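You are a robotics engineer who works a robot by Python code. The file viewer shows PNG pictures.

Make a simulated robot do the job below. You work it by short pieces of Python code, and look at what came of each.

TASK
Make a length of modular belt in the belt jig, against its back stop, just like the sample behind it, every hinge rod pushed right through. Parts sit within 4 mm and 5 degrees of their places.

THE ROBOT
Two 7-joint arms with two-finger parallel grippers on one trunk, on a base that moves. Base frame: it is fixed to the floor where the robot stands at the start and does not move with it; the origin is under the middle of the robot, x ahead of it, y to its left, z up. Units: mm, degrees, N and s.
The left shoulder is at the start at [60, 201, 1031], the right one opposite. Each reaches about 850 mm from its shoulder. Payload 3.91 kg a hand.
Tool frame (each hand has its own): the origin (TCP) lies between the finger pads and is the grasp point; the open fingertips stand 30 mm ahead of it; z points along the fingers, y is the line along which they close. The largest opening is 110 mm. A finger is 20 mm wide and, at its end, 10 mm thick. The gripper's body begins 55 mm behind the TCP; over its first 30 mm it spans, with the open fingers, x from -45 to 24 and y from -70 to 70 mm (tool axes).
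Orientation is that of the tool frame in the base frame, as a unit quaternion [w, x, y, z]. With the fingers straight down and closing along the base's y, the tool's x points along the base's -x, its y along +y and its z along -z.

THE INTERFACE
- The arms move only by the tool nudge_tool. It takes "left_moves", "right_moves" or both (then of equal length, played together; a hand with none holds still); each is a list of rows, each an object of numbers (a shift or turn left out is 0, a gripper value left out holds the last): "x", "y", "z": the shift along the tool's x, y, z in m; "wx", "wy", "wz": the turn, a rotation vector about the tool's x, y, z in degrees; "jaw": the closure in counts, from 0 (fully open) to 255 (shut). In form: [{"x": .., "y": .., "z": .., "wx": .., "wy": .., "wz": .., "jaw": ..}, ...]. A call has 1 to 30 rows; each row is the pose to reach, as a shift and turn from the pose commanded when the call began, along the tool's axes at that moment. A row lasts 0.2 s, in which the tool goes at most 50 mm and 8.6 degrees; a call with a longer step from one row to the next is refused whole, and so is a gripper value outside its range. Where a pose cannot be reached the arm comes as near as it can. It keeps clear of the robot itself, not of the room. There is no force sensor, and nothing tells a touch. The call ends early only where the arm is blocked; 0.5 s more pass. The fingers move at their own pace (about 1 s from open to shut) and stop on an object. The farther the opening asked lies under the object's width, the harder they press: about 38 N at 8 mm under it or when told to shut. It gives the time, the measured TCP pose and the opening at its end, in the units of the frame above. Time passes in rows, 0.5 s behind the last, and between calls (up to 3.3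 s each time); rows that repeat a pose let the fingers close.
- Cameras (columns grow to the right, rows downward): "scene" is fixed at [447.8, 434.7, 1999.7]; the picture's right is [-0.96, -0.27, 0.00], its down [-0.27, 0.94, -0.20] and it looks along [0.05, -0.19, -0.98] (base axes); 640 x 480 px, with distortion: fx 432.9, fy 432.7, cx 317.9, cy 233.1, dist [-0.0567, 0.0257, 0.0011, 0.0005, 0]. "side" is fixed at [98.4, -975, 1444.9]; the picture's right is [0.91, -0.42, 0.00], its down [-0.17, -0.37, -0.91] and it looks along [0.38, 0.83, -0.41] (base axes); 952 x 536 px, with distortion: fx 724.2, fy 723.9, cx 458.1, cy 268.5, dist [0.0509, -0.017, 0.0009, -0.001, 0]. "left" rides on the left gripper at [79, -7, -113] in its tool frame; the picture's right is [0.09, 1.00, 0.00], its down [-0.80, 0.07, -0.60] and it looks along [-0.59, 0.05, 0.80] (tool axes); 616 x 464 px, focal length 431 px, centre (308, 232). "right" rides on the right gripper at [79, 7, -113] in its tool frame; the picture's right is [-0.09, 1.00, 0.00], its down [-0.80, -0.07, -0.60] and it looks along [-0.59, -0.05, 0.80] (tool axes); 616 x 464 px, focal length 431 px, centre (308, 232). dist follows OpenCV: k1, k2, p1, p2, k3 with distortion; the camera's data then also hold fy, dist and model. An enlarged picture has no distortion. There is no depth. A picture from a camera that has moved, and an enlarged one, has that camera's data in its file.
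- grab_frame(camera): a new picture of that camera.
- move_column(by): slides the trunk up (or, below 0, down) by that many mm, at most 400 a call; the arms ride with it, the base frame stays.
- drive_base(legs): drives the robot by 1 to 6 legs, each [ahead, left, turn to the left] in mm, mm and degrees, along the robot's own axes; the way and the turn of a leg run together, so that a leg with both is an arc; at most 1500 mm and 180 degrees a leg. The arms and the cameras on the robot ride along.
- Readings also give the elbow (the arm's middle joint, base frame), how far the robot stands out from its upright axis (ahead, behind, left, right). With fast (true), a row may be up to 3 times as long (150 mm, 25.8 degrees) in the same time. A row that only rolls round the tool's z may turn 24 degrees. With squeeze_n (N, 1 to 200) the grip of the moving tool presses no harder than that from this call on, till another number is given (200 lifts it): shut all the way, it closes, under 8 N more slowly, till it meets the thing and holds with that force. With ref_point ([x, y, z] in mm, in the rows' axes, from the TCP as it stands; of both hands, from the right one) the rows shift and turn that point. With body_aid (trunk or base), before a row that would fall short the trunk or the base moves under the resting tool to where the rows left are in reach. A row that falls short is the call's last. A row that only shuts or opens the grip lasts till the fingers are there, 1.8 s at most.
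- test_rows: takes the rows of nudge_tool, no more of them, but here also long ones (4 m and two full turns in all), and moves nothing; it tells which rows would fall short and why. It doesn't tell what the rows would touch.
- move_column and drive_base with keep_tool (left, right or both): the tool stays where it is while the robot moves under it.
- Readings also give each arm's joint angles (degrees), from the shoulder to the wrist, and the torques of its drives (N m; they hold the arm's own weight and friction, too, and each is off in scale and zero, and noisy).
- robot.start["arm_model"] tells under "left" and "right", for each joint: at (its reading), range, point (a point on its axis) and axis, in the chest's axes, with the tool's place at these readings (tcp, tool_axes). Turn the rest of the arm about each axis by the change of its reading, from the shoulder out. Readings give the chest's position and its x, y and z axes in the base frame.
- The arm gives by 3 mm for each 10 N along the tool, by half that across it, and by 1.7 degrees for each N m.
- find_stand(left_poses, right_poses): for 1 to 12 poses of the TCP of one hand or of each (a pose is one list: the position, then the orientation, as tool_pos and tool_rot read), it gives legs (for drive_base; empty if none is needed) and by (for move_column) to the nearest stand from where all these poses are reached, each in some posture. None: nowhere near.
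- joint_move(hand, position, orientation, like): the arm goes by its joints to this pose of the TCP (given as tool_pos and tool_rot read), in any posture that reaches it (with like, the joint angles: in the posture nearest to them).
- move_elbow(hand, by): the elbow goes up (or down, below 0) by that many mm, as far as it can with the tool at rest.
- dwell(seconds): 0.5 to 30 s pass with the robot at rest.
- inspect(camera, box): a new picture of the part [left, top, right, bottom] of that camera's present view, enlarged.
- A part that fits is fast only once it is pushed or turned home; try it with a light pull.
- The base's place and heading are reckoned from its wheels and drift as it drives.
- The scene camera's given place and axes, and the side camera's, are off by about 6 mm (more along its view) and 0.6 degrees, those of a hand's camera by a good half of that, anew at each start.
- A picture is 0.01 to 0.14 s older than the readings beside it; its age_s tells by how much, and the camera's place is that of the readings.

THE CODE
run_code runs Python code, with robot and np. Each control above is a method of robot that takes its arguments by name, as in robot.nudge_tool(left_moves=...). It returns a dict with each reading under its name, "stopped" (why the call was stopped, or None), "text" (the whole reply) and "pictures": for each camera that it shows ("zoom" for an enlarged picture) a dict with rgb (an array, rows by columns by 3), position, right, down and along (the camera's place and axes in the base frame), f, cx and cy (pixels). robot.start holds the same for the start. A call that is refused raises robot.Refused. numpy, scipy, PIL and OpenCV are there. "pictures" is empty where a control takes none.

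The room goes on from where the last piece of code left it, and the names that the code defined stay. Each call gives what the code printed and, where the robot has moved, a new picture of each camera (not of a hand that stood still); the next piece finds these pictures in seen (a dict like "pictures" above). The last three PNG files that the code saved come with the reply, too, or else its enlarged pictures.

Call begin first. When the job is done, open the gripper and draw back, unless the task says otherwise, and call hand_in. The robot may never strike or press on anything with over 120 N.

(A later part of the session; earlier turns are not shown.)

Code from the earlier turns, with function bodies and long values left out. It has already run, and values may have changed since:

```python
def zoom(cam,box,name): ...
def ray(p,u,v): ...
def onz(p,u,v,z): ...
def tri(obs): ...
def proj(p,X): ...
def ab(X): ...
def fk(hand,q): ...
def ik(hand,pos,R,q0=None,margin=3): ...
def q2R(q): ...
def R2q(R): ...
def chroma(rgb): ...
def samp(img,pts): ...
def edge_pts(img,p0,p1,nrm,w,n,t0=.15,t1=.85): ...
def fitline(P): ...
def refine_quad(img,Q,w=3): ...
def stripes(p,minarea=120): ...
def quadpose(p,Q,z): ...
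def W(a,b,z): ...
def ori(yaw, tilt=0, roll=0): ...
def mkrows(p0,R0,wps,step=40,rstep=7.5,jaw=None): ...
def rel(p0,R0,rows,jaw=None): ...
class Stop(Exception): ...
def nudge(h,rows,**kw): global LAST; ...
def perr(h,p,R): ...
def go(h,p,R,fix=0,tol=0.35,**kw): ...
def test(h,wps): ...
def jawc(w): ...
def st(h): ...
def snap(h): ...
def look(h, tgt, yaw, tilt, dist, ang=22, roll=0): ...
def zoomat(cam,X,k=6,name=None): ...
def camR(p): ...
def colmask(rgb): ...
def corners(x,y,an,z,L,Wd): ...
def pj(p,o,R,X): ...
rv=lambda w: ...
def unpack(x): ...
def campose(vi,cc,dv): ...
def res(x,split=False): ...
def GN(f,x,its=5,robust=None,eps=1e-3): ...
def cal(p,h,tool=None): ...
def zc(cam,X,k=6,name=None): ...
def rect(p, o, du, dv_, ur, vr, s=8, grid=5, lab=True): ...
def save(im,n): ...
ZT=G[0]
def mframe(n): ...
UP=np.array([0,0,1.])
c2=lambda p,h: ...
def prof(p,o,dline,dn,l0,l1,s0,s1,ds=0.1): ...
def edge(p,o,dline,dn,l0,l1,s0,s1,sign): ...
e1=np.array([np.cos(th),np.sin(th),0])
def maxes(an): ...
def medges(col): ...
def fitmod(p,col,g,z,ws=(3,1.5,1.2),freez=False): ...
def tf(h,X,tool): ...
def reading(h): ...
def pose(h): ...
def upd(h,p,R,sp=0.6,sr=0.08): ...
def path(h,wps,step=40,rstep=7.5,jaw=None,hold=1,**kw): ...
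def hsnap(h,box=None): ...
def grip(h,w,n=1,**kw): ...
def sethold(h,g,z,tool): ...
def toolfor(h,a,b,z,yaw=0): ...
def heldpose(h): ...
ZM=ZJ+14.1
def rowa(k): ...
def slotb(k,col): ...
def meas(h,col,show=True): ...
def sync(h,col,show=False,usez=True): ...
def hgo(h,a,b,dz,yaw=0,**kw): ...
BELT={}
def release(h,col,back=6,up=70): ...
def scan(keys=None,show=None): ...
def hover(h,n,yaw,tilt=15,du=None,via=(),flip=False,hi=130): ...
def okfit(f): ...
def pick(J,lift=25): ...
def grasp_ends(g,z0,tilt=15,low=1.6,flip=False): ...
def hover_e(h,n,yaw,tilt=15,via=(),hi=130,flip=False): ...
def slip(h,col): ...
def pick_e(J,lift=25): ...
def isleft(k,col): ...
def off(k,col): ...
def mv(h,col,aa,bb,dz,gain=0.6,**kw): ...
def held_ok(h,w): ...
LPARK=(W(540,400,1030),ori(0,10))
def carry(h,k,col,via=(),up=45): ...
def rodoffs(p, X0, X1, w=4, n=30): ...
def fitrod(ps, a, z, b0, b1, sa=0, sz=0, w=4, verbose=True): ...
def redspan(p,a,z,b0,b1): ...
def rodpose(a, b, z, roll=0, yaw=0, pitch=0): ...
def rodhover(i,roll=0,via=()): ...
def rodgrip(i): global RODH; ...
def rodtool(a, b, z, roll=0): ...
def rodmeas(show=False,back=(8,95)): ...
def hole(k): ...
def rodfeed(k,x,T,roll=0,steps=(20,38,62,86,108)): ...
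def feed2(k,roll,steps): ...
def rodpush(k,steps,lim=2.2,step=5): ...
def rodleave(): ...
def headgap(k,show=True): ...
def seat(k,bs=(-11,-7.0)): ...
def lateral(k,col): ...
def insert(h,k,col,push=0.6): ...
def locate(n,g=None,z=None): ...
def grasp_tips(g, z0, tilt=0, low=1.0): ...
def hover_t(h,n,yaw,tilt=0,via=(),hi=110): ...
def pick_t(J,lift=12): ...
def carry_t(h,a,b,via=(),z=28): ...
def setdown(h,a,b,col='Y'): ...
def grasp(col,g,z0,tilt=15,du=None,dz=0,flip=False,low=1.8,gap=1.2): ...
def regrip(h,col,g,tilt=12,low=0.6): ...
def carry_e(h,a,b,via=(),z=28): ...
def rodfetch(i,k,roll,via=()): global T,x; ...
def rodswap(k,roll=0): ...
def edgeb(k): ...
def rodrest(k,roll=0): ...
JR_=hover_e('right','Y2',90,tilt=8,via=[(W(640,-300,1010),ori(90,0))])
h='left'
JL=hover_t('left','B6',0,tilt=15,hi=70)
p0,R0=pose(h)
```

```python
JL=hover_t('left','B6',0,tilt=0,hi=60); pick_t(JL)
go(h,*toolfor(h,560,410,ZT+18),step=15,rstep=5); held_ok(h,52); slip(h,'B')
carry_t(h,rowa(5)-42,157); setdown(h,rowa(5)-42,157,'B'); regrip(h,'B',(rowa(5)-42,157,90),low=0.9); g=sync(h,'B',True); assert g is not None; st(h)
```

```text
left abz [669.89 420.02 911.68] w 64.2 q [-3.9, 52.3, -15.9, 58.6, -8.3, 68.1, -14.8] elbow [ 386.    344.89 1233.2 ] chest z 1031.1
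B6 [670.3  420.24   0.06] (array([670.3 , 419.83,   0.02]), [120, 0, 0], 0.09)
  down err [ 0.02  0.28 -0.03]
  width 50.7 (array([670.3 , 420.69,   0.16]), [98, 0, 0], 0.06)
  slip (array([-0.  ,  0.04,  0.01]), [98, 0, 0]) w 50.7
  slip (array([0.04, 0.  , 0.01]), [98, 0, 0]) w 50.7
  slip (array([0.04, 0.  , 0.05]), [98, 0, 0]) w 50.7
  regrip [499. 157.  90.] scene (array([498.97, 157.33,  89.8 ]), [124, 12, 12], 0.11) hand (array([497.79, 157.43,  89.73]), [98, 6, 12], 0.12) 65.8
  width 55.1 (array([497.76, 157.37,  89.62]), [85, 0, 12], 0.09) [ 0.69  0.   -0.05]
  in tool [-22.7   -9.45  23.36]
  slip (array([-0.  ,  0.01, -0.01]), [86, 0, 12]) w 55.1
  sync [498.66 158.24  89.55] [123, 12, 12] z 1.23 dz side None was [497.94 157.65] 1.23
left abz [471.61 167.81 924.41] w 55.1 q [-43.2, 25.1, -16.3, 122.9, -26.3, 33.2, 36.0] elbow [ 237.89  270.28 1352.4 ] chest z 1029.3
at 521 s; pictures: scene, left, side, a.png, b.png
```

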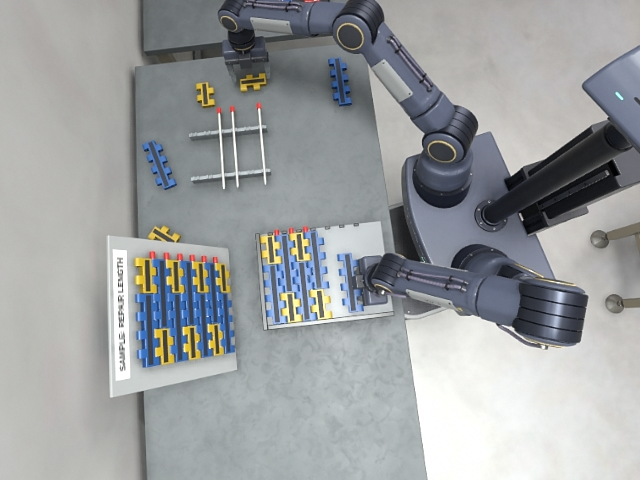

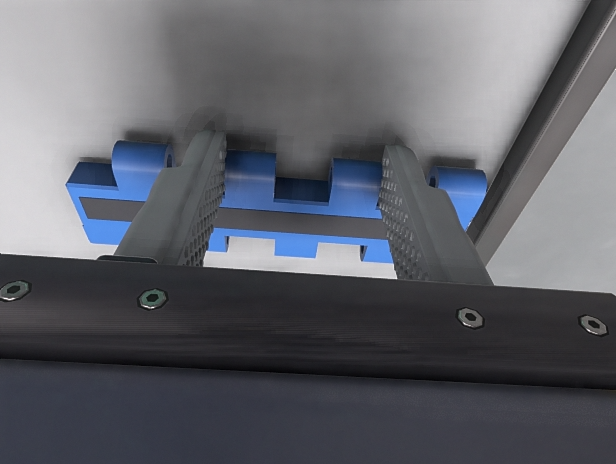

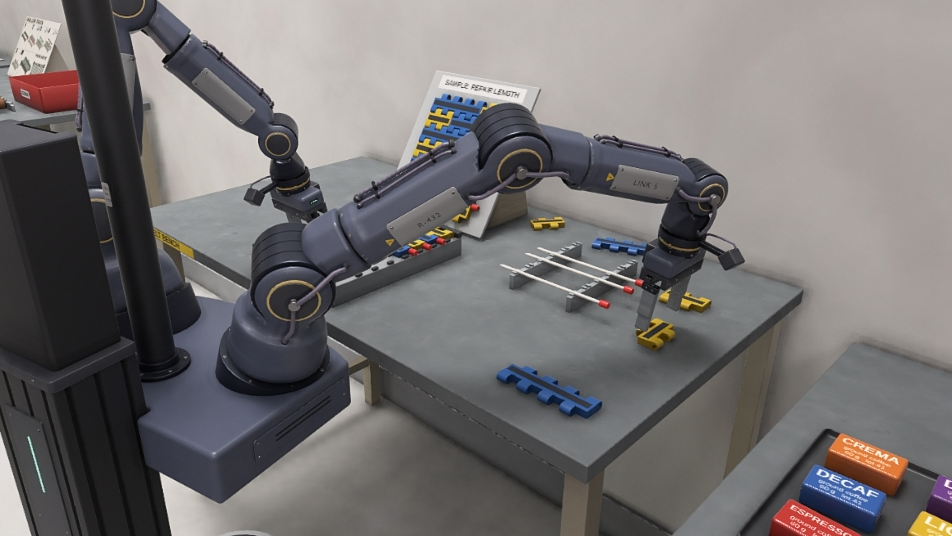

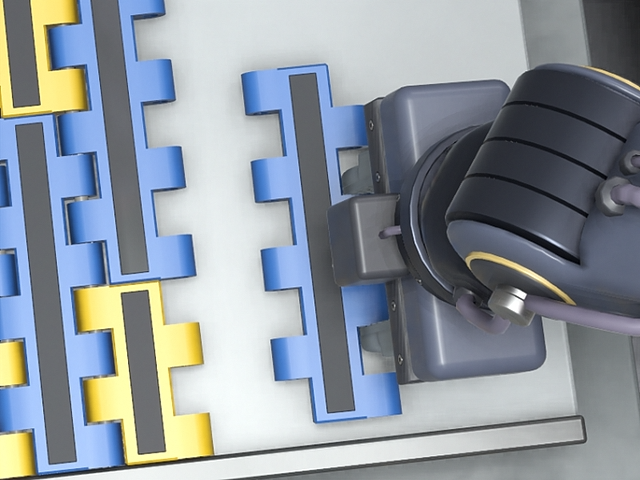

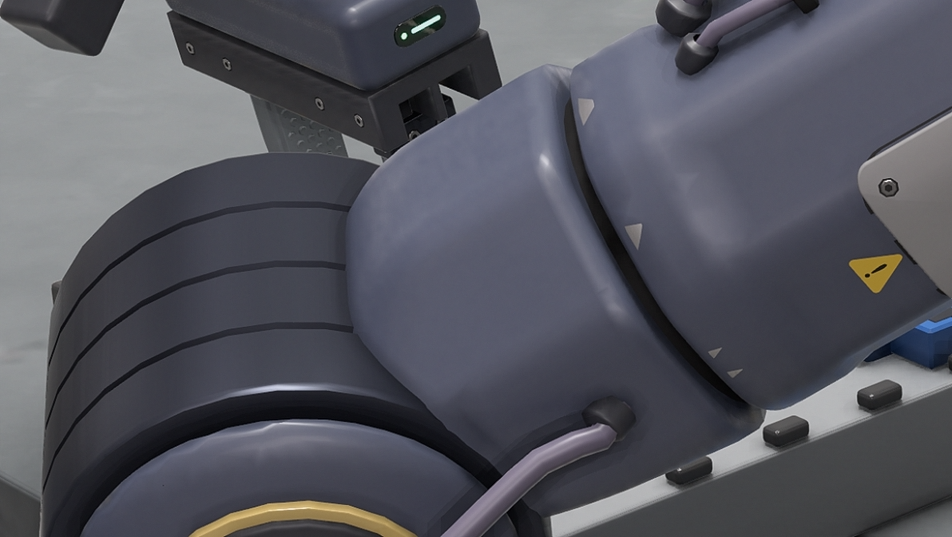

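```python
insert(h,5,'B'); release(h,'B'); go('left',*LPARK); scan([(4,'B'),(4,'Y'),(5,'B')])
h='right'; pick_e(JR_); go(h,*toolfor(h,600,-420,ZT+25,yaw=45),step=15,rstep=5); held_ok(h,74.8)
carry_e(h,rowa(5)-46,70,via=[toolfor(h,560,-250,ZM+28)]); setdown(h,rowa(5)-46,70); regrip(h,'Y',(rowa(5)-46,70,90),low=0.8); g=sync(h,'Y',True); assert g is not None; st(h)
```

```text
lateral range 0.97 2.71 aim 1.97
  sync [522.02 162.91  90.07] [122, 12, 12] z 2.16 dz side None was [521.91 163.28] 2.16
  sync [522.82 166.52  90.02] [122, 12, 12] z 1.35 dz side None was [522.74 166.75] 1.35
  sync [531.02 166.53  89.96] [123, 12, 12] z 0.98 dz side None was [530.84 166.76] 0.98
  sync [540.37 166.53  90.  ] [122, 12, 12] z 0.68 dz side None was [539.77 166.63] 0.68
  sync [541.92 166.52  89.99] [122, 12, 12] z -0.19 dz side None was [541.84 166.49] -0.19
(4, 'B') (array([ 0.56,  2.17, -0.03]), [140, 12, 12])
(4, 'Y') (array([1.01, 1.5 , 0.03]), [64, 12, 12])
(5, 'B') (array([ 0.96,  1.48, -0.05]), [140, 12, 12])
  down err [-0.12 -0.03 -0.4 ]
  width 73.9 (array([ 706.71, -458.79,   -0.26]), [64, 12, 12], 0.02)
  slip (array([-0.11,  0.  , -0.08]), [64, 12, 12]) w 73.9
  slip (array([-0.03,  0.12, -0.13]), [64, 12, 12]) w 73.9
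  regrip [495.  70.  90.] scene (array([495.56,  70.09,  90.21]), [63, 12, 12], 0.11) hand (array([494.26,  70.64,  90.03]), [42, 12, 0], 0.13) 27.5
  width 16.6 (array([495.37,  69.94,  89.92]), [33, 12, 0], 0.13) [ 0.22 -0.46  0.26]
  in tool [-24.19   9.59  24.08]
  slip (array([-0.01, -0.02,  0.07]), [33, 12, 0]) w 16.6
  sync [495.82  69.32  90.25] [52, 12, 12] z 1.75 dz side 0.38 was [495.4   69.81] 1.49
right abz [467.14  59.62 925.31] w 16.6 q [-28.6, 27.5, 11.8, 123.0, -45.7, 45.2, 86.6] elbow [ 363.23 -163.37 1339.2 ] chest z 1030.7
at 556 s; pictures: scene, right, left, side, a.png, b.png
```

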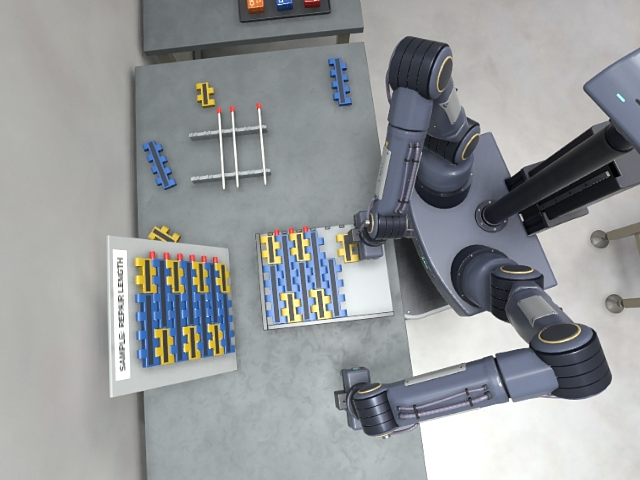

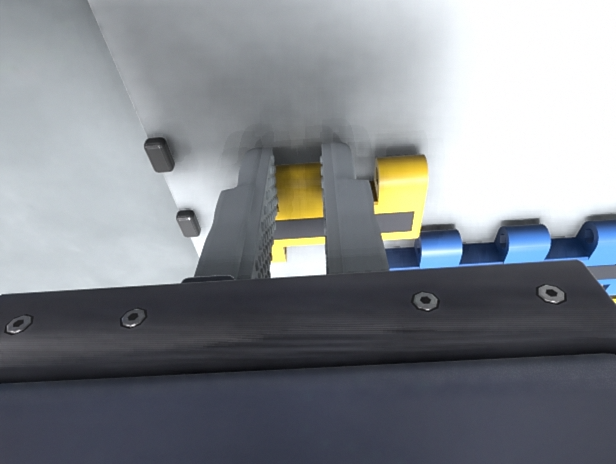

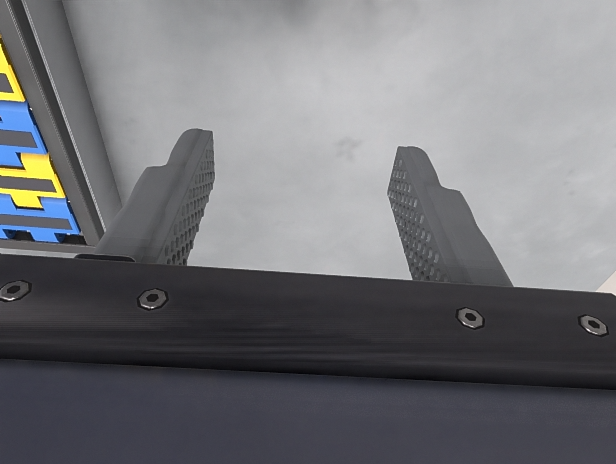

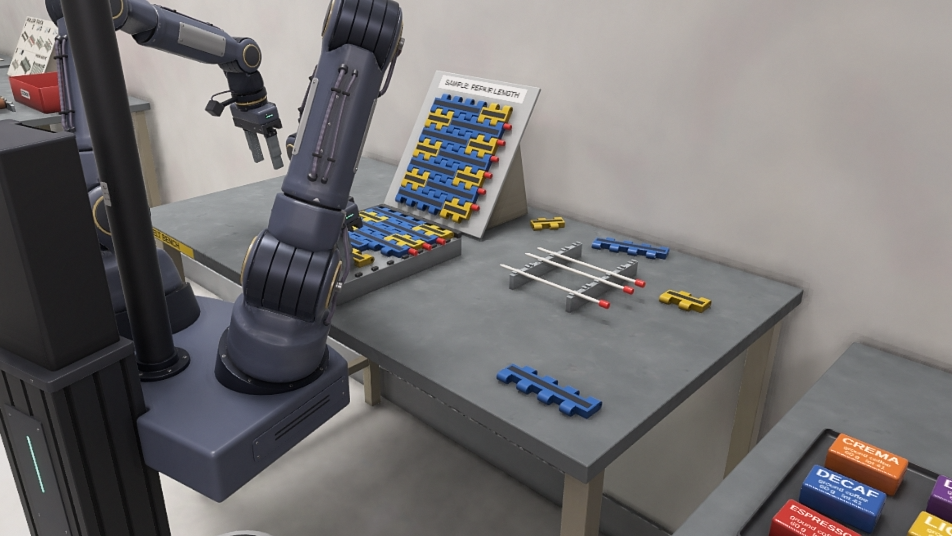

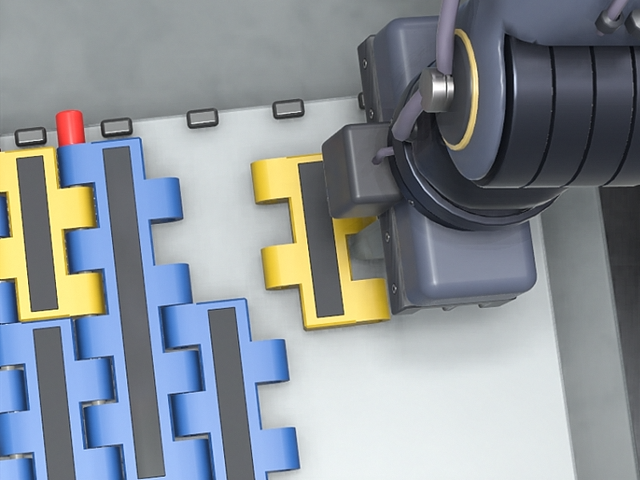

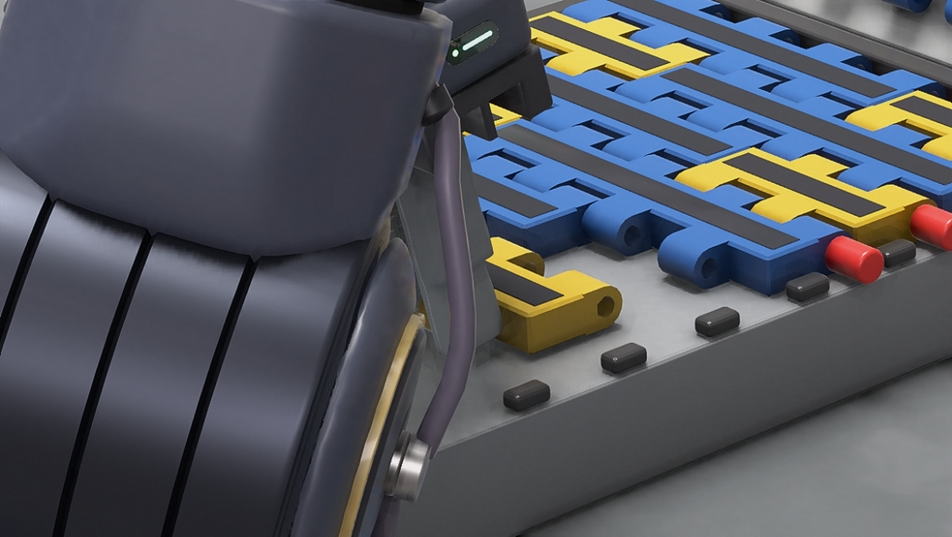

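```python
insert(h,5,'Y'); release(h,'Y'); go(h,W(640,-120,1000),ori(40,5)); scan([(4,'B'),(4,'Y'),(5,'Y'),(5,'B')])
assert all(abs(BELT[(5,c)][0]-BELT[(4,'B')][0]+38)<1.0 for c in 'BY')
rodfetch(3,4,0)
```

```text
lateral range 0.97 2.63 aim 1.8
  sync [513.44  55.26  90.25] [52, 12, 11] z 2.79 dz side 0.82 was [513.42  55.72] 2.22
  sync [514.3   53.62  89.73] [52, 12, 11] z 0.95 dz side 0.03 was [514.67  52.8 ] 0.93
  sync [514.32  53.65  89.76] [52, 12, 11] z 1.02 dz side 0.04 was [514.66  52.78] 0.99
  sync [515.02  53.41  90.25] [52, 12, 11] z 1.39 dz side 0.12 was [514.64  52.96] 1.31
  sync [514.97  53.43  90.26] [52, 12, 11] z 1.36 dz side 0.1 was [514.63  52.97] 1.29
  sync [520.99  51.83  90.26] [53, 12, 10] z 1.08 dz side 0.21 was [521.92  52.7 ] 0.93
  sync [531.    52.59  89.67] [52, 12, 9] z 0.82 dz side 0.18 was [531.32  52.65] 0.69
  sync [539.8   53.05  90.21] [53, 12, 9] z 1.3 dz side 0.81 was [539.91  52.96] 0.73
  sync [542.57  53.12  90.18] [53, 12, 9] z 0.17 dz side 0.08 was [542.26  53.01] 0.11
(4, 'B') (array([1.  , 2.18, 0.09]), [140, 12, 12])
(4, 'Y') (array([1.01, 1.49, 0.04]), [64, 12, 12])
(5, 'Y') (array([1.35, 2.04, 0.13]), [64, 12, 12])
(5, 'B') (array([ 1.01,  1.55, -0.  ]), [140, 12, 12])
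right abz [ 807.66 -251.53  908.  ] w 22.2 q [24.2, 53.4, 17.2, 47.2, -34.0, 77.2, -85.1] elbow [ 498.1  -278.23 1184.6 ] chest z 1030.6
(array([-0.24,  0.47,  0.1 ]), array([ 0.06, -0.11, -0.12]))
  rod width 4.5
  rod in tool {'tip': array([-119.97,    0.  ,   24.34]), 'd': array([-1.,  0.,  0.])}
  rod a 562.15 z 897.88 yaw -0.17 pitch -0.28 [30, 27] dia [5.8, 6.0]
  pred tip [561.96 -10.68 898.41] yaw/pitch [-0.11  0.1 ] meas tip a,z [562.13 897.85]
right abz [ 562.18 -130.71  922.47] w 4.5 q [20.3, 20.0, 22.4, 114.3, -35.3, 53.0, -53.9] elbow [ 357.59 -281.95 1317.  ] chest z 1030.2
  hole 561.3538473751172 897.95
at 581 s; pictures: scene, right, side, a.png, b.png
```

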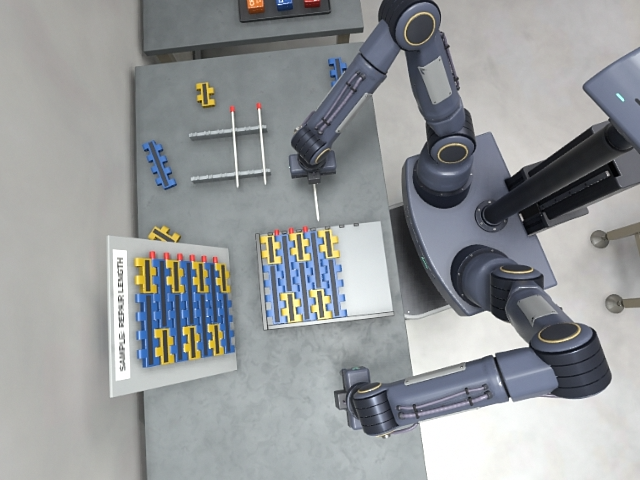

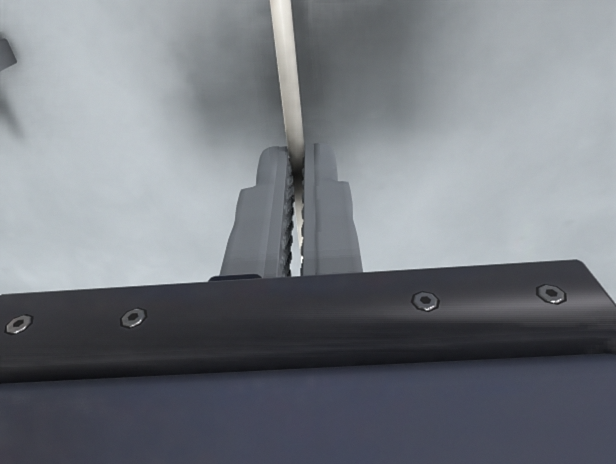

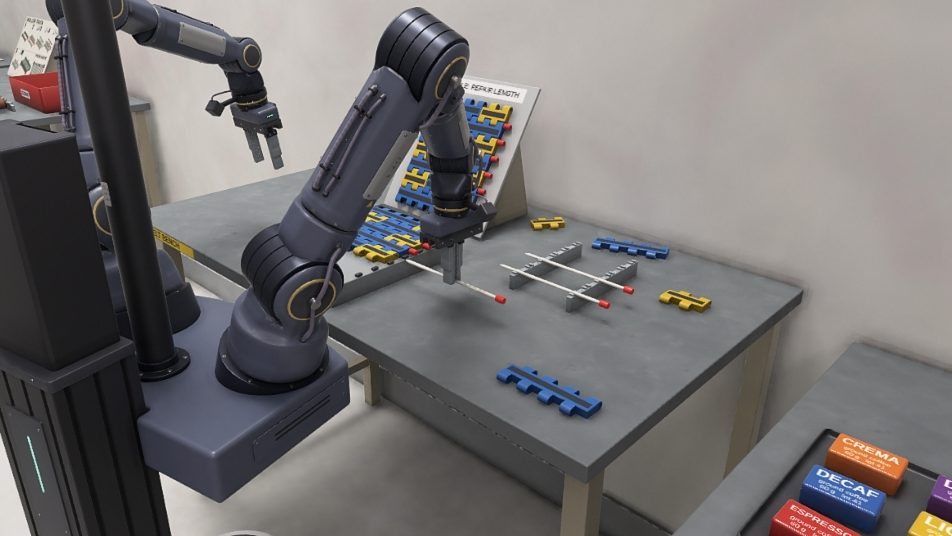

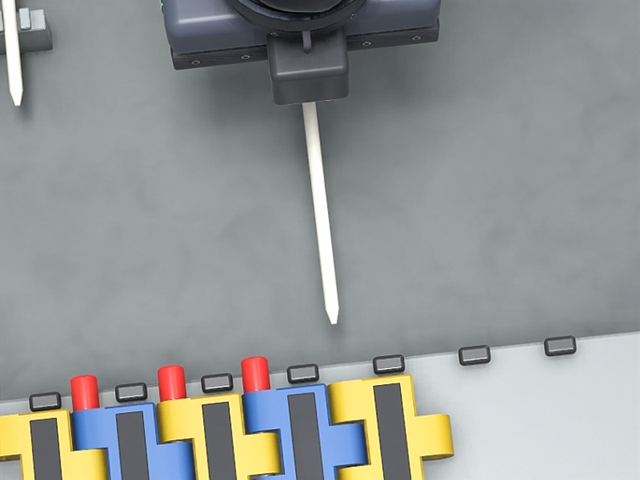

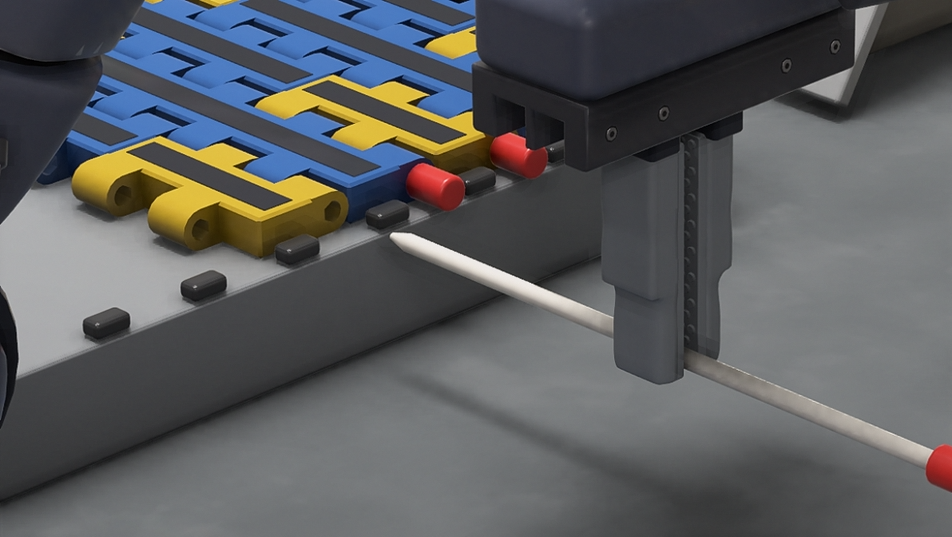

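```python
rodrest(4); assert True
locate('Y1'); JR_=hover_e('right','Y1',0,tilt=20,via=[(W(650,-300,1010),ori(45,10))],hi=90)
```

```text
tip b 20 err [-0.34  0.06  0.18] [ 0.06 -0.02  0.11] read [-1.26  0.3   0.28]
  tip b 38 err [-0.1  -0.55  0.32] [-0.05  0.08  0.03] read [-0.84 -1.9   0.18]
  tip b 62 err [0.31 0.24 0.26] [-0.07  0.07  0.06] read [1.01 1.14 0.18]
  tip b 86 err [ 0.21 -0.16 -0.02] [-0.05  0.07  0.03] read [ 0.01 -0.47 -0.12]
  tip b 108 err [ 0.73 -0.1  -0.07] [-0.02  0.06  0.  ] read [ 1.84 -1.08 -0.72]
  head (np.float64(-133.8), np.float64(-117.5)) (np.float64(-134.9), np.float64(-114.5)) w 0.1
  push b -130 err [ 0.41 -0.25  0.47] read [ 0.02 -0.51  1.35]
  push b -110 err [ 0.79 -0.34  0.02] read [ 1.53 -1.15 -0.05]
  push b -90 err [ 0.04  0.13 -0.26] read [-0.16  0.65 -0.95]
  push b -70 err [ 0.11  0.24 -0.21] read [ 0.99  0.7  -1.05]
  push b -52 err [ 0.46 -0.28  0.13] read [ 0.9  -0.41  0.55]
  push b -35 err [0.47 0.   0.15] read [ 1.09 -0.64 -0.15]
  push b -20.5 err [ 0.21  0.18 -0.02] read [ 0.9   0.48 -0.25]
(5, 'B') (array([1.19, 1.5 , 0.21]), [140, 12, 12])
(5, 'Y') (array([1.53, 2.09, 0.12]), [64, 12, 12])
  push b -12.007933912684784 err [ 0.07 -0.38 -0.3 ] read [-0.   -0.53 -1.05]
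  push b -9.707933912684783 err [ 0.07  0.09 -0.32] read [ 0.17  0.9  -1.75]
(4, 'B') (array([1.26, 2.19, 0.02]), [140, 12, 12])
(4, 'Y') (array([1.02, 1.5 , 0.01]), [64, 12, 12])
(5, 'B') (array([1.17, 1.51, 0.18]), [140, 12, 12])
(5, 'Y') (array([1.56, 2.1 , 0.32]), [64, 12, 12])
  rod 4 head (np.float64(0.1), np.float64(14.5)) belt edge 15.5 head end to edge 15.4
Y1 was [ 849.93 -435.06   91.48] now (array([ 849.92, -434.95,   91.52]), [64, 12, 12], 0.1)
right abz [ 840.89 -435.01  917.49] w 86.0 q [36.8, 52.8, 5.3, 36.5, -13.1, 61.1, -24.3] elbow [ 477.23 -330.   1168.  ] chest z 1030.9
Y1 [ 849.92 -434.95   91.52] (array([ 848.8 , -434.44,   91.54]), [64, 12, 12], 0.1)
at 614 s; pictures: scene, right, side, a.png, b.png
```

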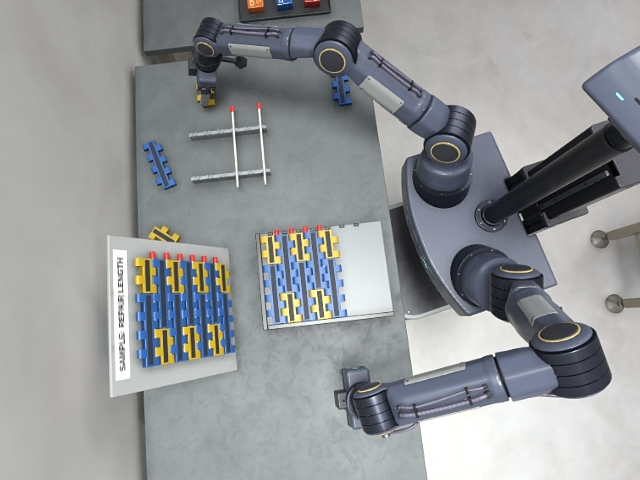

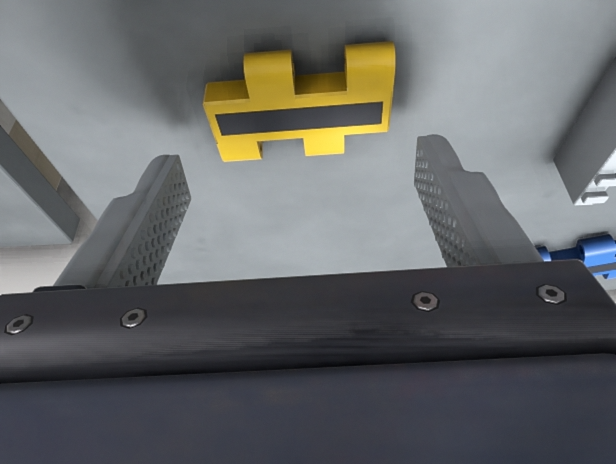

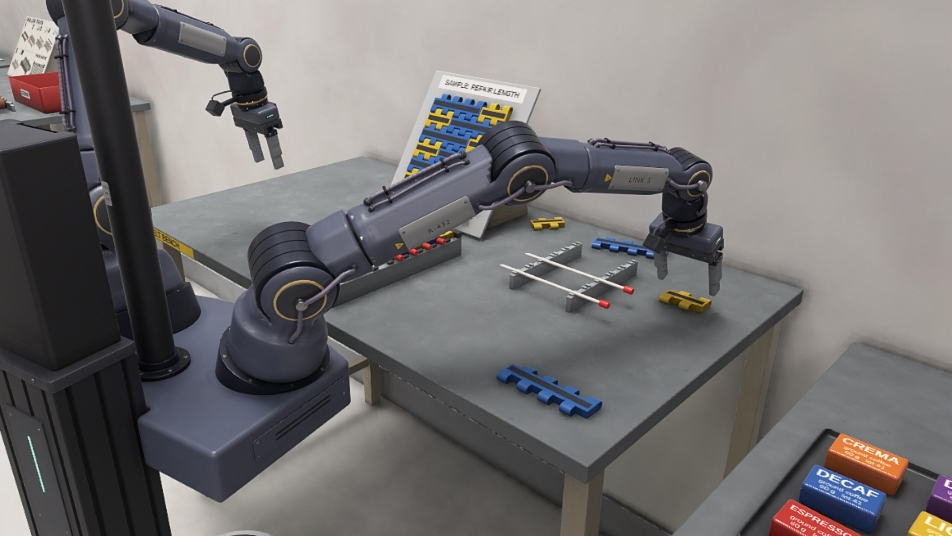

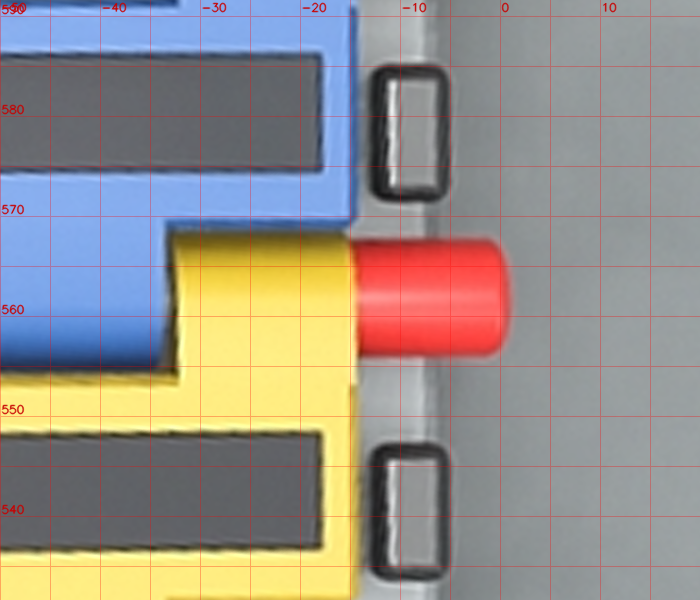

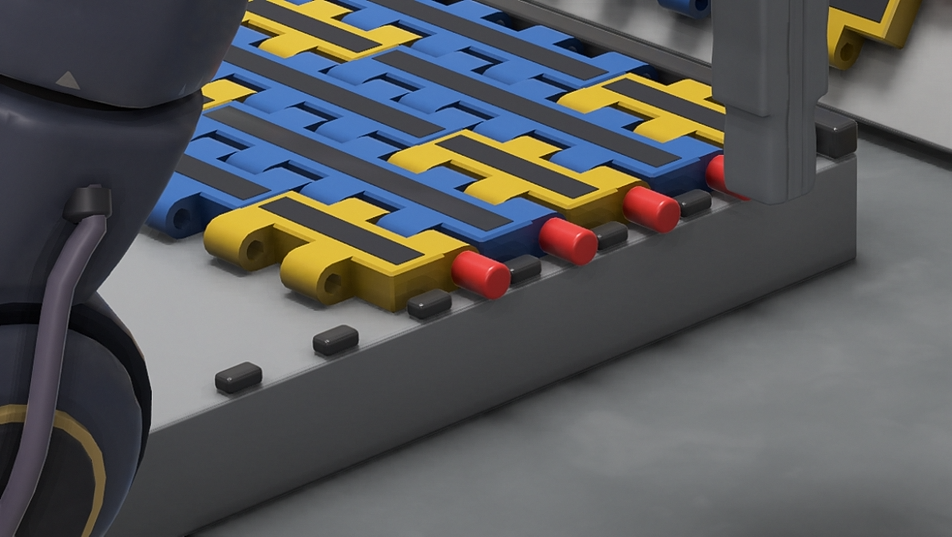

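```python
pick_e(JR_); go(h,*toolfor(h,620,-440,ZT+25),step=20,rstep=5); held_ok(h,74.8)
carry_e(h,rowa(6)-44,175,via=[toolfor(h,560,-250,ZM+28),toolfor(h,500,60,ZM+28)]); st(h); setdown(h,rowa(6)-44,175); regrip(h,'Y',(rowa(6)-44,175,90),low=0.8); g=sync(h,'Y',True); assert g is not None; st(h)
```

```text
down err [ 0.1  -0.55 -0.04]
  width 74.0 (array([ 848.95, -435.09,   91.88]), [64, 12, 12], 0.05)
  slip (array([ 0.01, -0.07, -0.07]), [64, 12, 12]) w 74.0
  slip (array([-0.14, -0.04, -0.12]), [64, 12, 12]) w 74.0
right abz [450.13 174.42 951.06] w 74.0 q [-26.2, 44.9, 37.9, 107.9, -63.3, 67.1, 110.1] elbow [ 426.26  -99.9  1292.4 ] chest z 1031.0
  regrip [459. 175.  90.] scene (array([459.2 , 174.6 ,  89.84]), [64, 12, 12], 0.1) hand (array([458.73, 174.62,  89.79]), [42, 12, 0], 0.17) 27.5
  width 16.8 (array([459.49, 174.45,  90.04]), [32, 12, 0], 0.09) [-0.27 -0.13  0.07]
  in tool [-25.14   9.53  24.07]
  slip (array([-0.01, -0.07, -0.02]), [32, 12, 0]) w 16.8
  sync [460.06 174.93  90.13] [64, 12, 12] z 1.74 dz side None was [459.41 174.51] 1.74
right abz [430.48 165.4  925.18] w 16.8 q [-22.9, 46.7, 38.9, 109.9, -58.6, 63.2, 108.2] elbow [ 441.75  -99.   1281.9 ] chest z 1030.8
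at 639 s; pictures: scene, right, side, a.png, b.png
```

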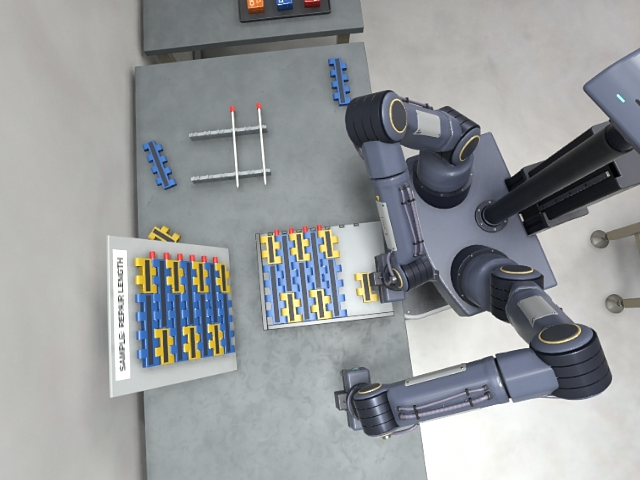

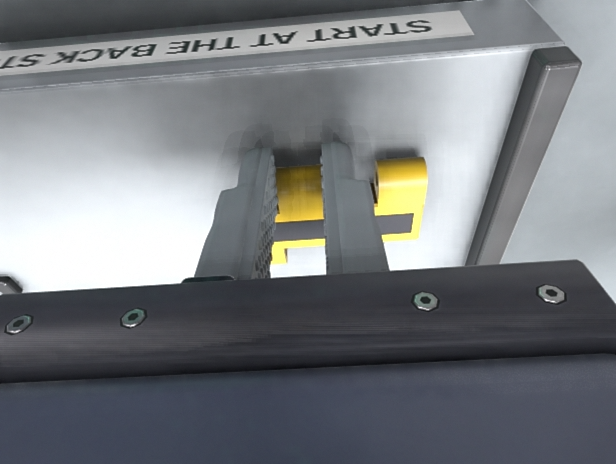

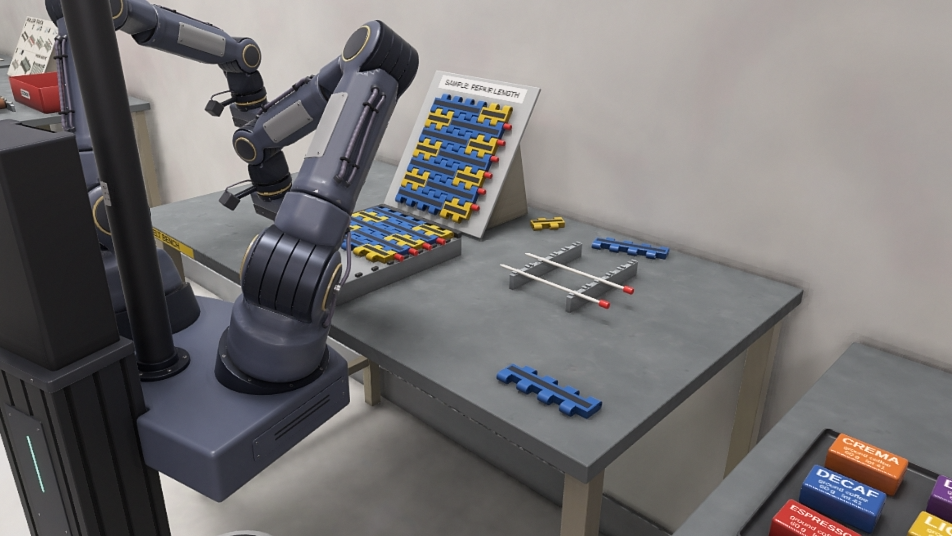

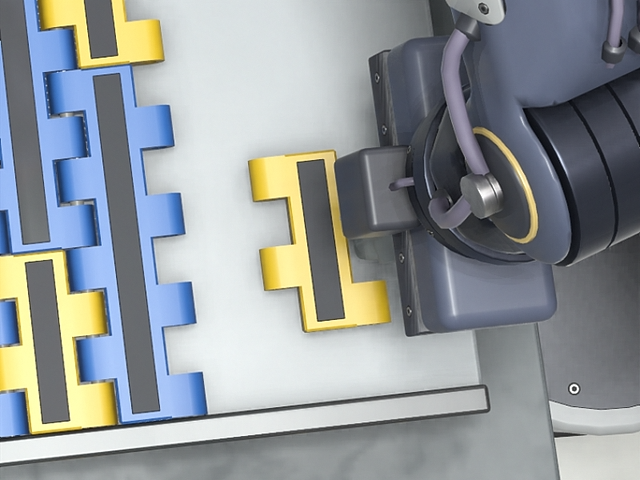

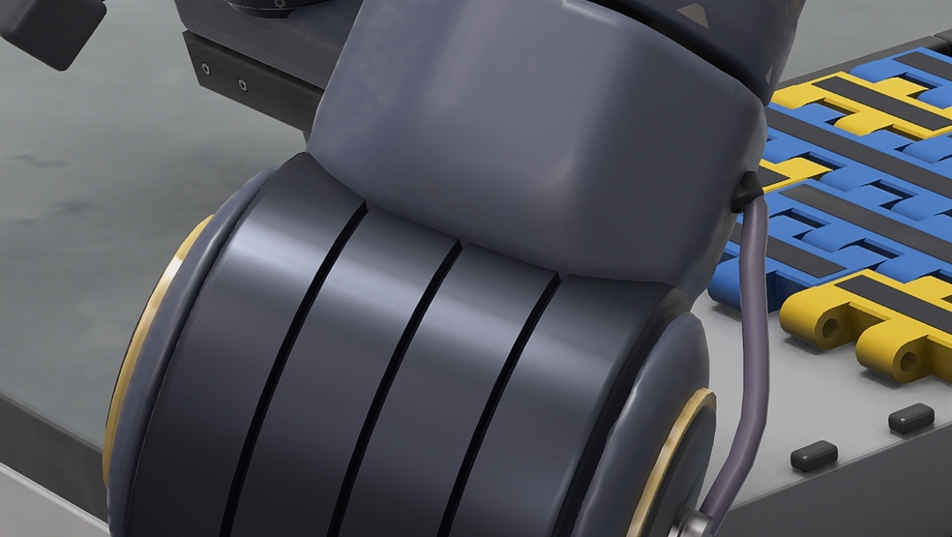

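```python
insert(h,6,'Y',push=0.0); release(h,'Y'); go(h,W(540,-150,1000),ori(30,5)); scan([(5,'B'),(5,'Y'),(6,'Y')]); locate('B4')
JR_=hover_t('right','B4',90); JR_['rev']=True
```

```text
lateral range 0.31 2.71 aim 1.31
  sync [485.07 200.64  89.73] [64, 12, 12] z 2.4 dz side None was [484.74 200.85] 2.4
  sync [485.58 204.52  90.22] [64, 12, 12] z 1.16 dz side None was [485.29 204.11] 1.16
  sync [493.91 203.63  90.29] [60, 12, 12] z 0.82 dz side None was [493.33 204.13] 0.82
  sync [502.35 204.05  90.29] [49, 12, 12] z 0.72 dz side None was [502.32 204.3 ] 0.72
  sync [504.03 204.44  89.82] [49, 12, 12] z -0.13 dz side None was [503.64 204.14] -0.13
(5, 'B') (array([1.17, 1.51, 0.18]), [140, 12, 12])
(5, 'Y') (array([1.57, 2.1 , 0.32]), [64, 12, 12])
(6, 'Y') (array([ 1.02,  1.46, -0.31]), [64, 12, 12])
B4 was [ 453.47 -431.53   90.28] now None
right abz [ 452.91 -431.54  912.06] w 63.9 q [74.0, 6.8, 17.7, 111.5, -18.1, 46.2, -124.1] elbow [ 261.76 -304.81 1332.6 ] chest z 1030.5
B4 [ 453.47 -431.53   90.28] (array([ 452.99, -431.53,   90.3 ]), [124, 0, 0], 0.03)
at 653 s; pictures: scene, right, side, 1244_zoom.png, 1245_zoom.png, 1246_zoom.png
```

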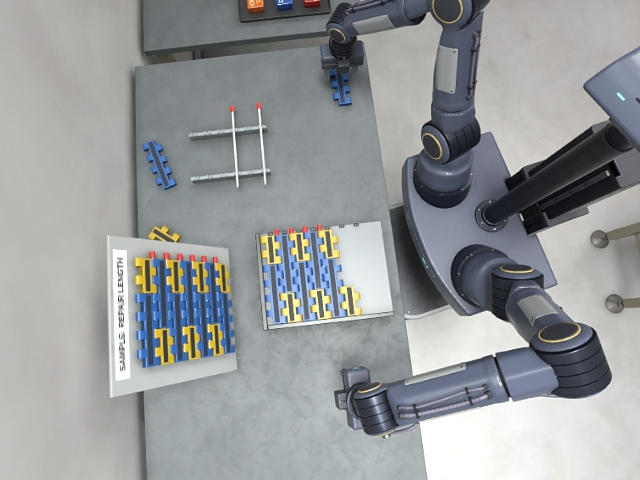

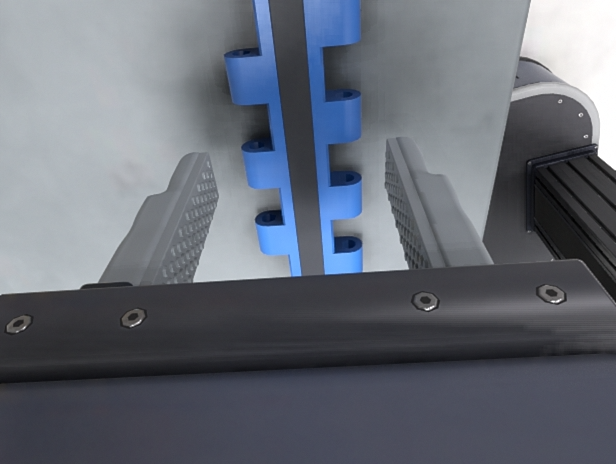

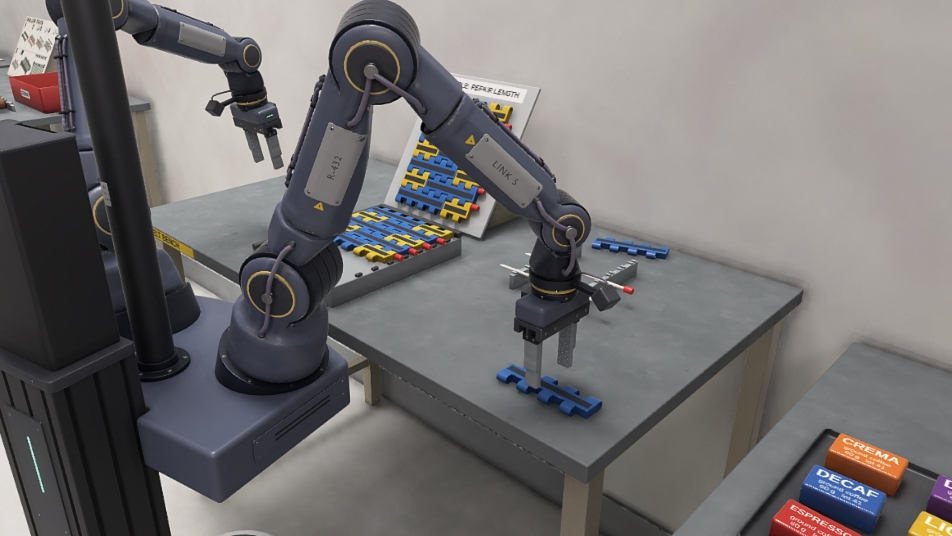

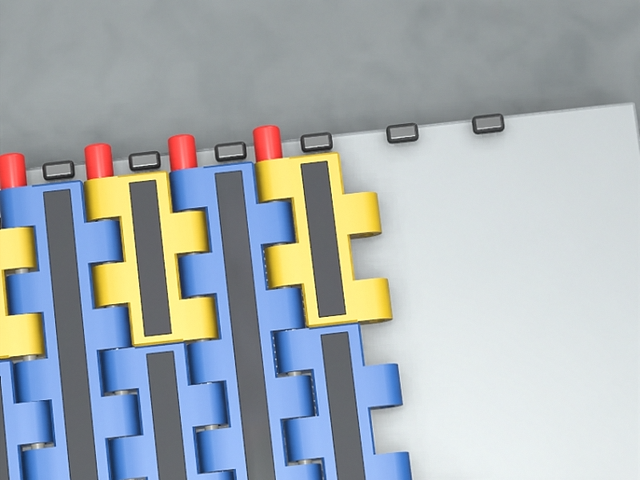

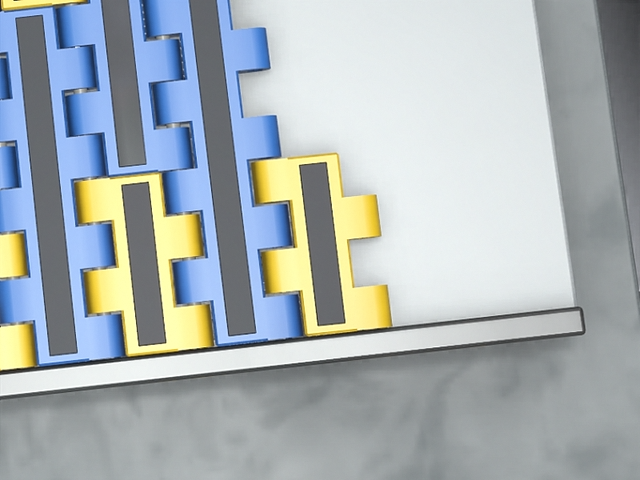

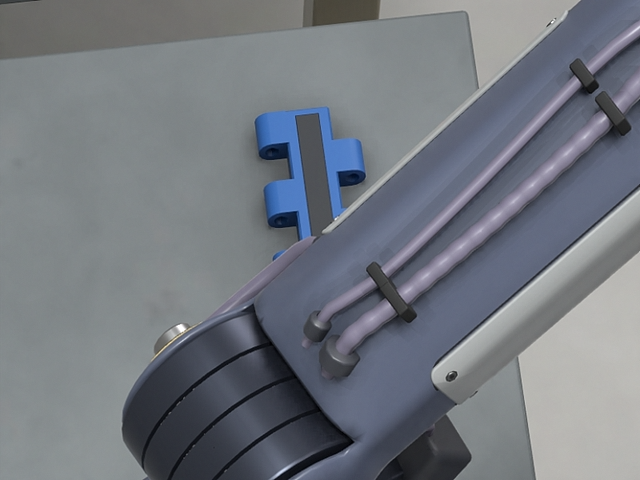

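```python
pick_t(JR_); go(h,*toolfor(h,520,-300,ZT+18),step=18); held_ok(h,52); slip(h,'B')
carry_t(h,rowa(6)-40,96,via=[toolfor(h,500,-100,ZM+28)]); st(h); setdown(h,rowa(6)-40,96,'B'); regrip(h,'B',(rowa(6)-40,96,90),low=0.8); g=sync(h,'B',True); assert g is not None; st(h)
insert(h,6,'B',push=0.0); release(h,'B'); go(h,W(620,-120,1000),ori(40,5)); scan([(5,'B'),(5,'Y'),(6,'Y'),(6,'B')],show=(540,127))
```

```text
down err [-1.48  1.5  -0.99]
  width 50.8 (array([ 453.17, -431.53,   90.34]), [103, 0, 0], 0.03)
  slip (array([-0.19, -0.  ,  0.01]), [103, 0, 0]) w 50.8
  slip (array([-0.19, -0.  ,  0.02]), [103, 0, 0]) w 51.0
Traceback (most recent call last):
  File "code62", line 3, in <module>
    carry_t(h,rowa(6)-40,96,via=[toolfor(h,500,-100,ZM+28)]); st(h); setdown(h,rowa(6)-40,96,'B'); regrip(h,'B',(rowa(6)-40,96,90),low=0.8); g=sync(h,'B',True); assert g is not None; st(h)
    ~~~~~~~^^^^^^^^^^^^^^^^^^^^^^^^^^^^^^^^^^^^^^^^^^^^^^^^^
  File "code46", line 4, in carry_t
    X,yw=heldpose(h); p0,R0=pose(h); go(h,p0+UP*(ZM+z-X[2]),R0,step=15,hold=0); held_ok(h,52)
                                                                                ~~~~~~~^^^^^^
  File "code31", line 3, in held_ok
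    def held_ok(h,w): assert abs(LAST[h+'_gripper_width']-w)<3.5,('lost',LAST[h+'_gripper_width'])
                             ^^^^^^^^^^^^^^^^^^^^^^^^^^^^^^^^^^^
AssertionError: ('lost', 40.7)
at 661 s; pictures: scene, right, side
```

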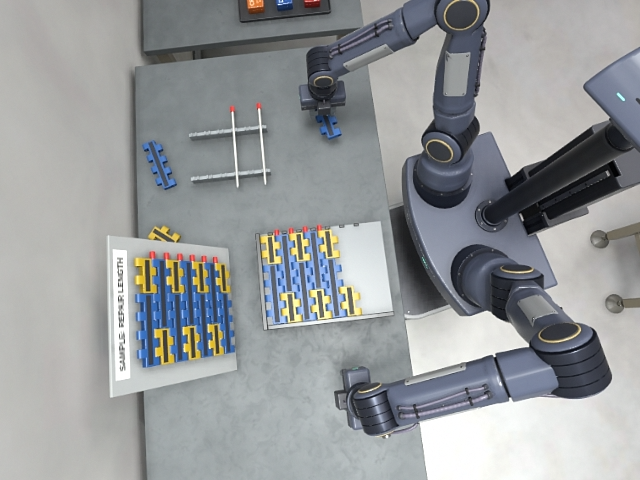

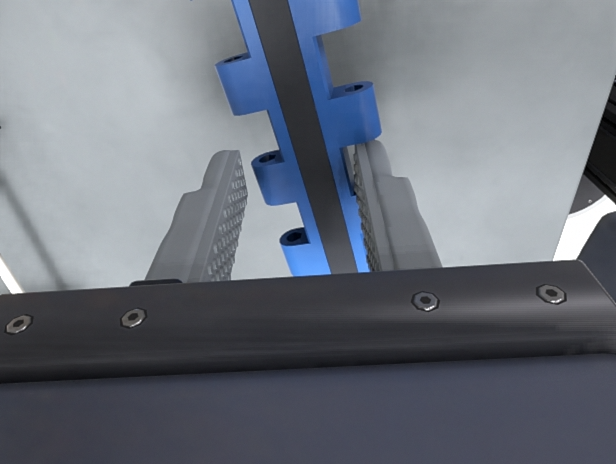

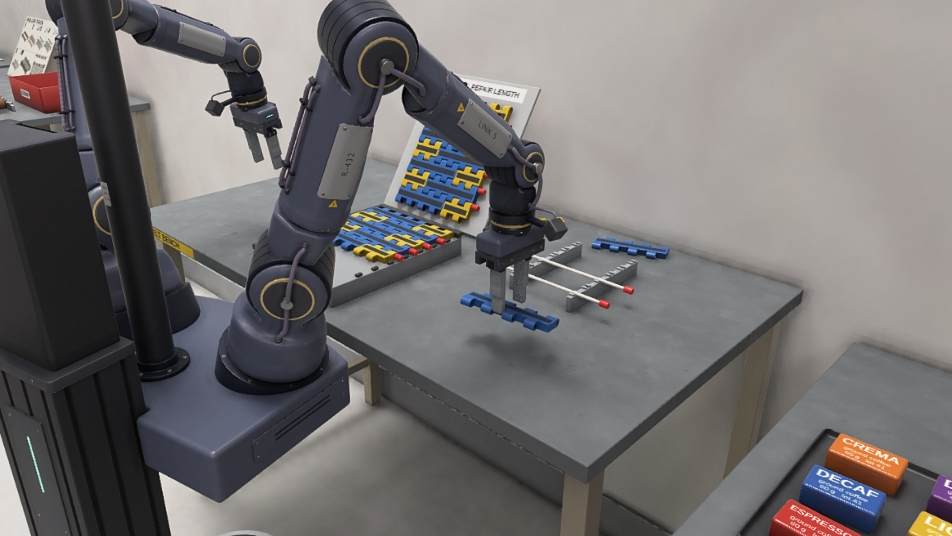

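```python
p0,R0=pose(h); print(ab(p0)); go(h,p0-UP*48,R0,step=7,hold=1); st(h)
zc('side',pose(h)[0],name='a.png'); zc('scene',pose(h)[0],name='b.png')
```

```text
[ 519.85 -298.08  949.4 ]
right abz [ 519.61 -298.64  901.36] w 40.7 q [51.5, 11.1, 22.0, 117.8, -30.7, 45.7, -87.8] elbow [ 294.83 -309.34 1323.7 ] chest z 1030.5
at 663 s; pictures: scene, right, side, a.png, b.png
```

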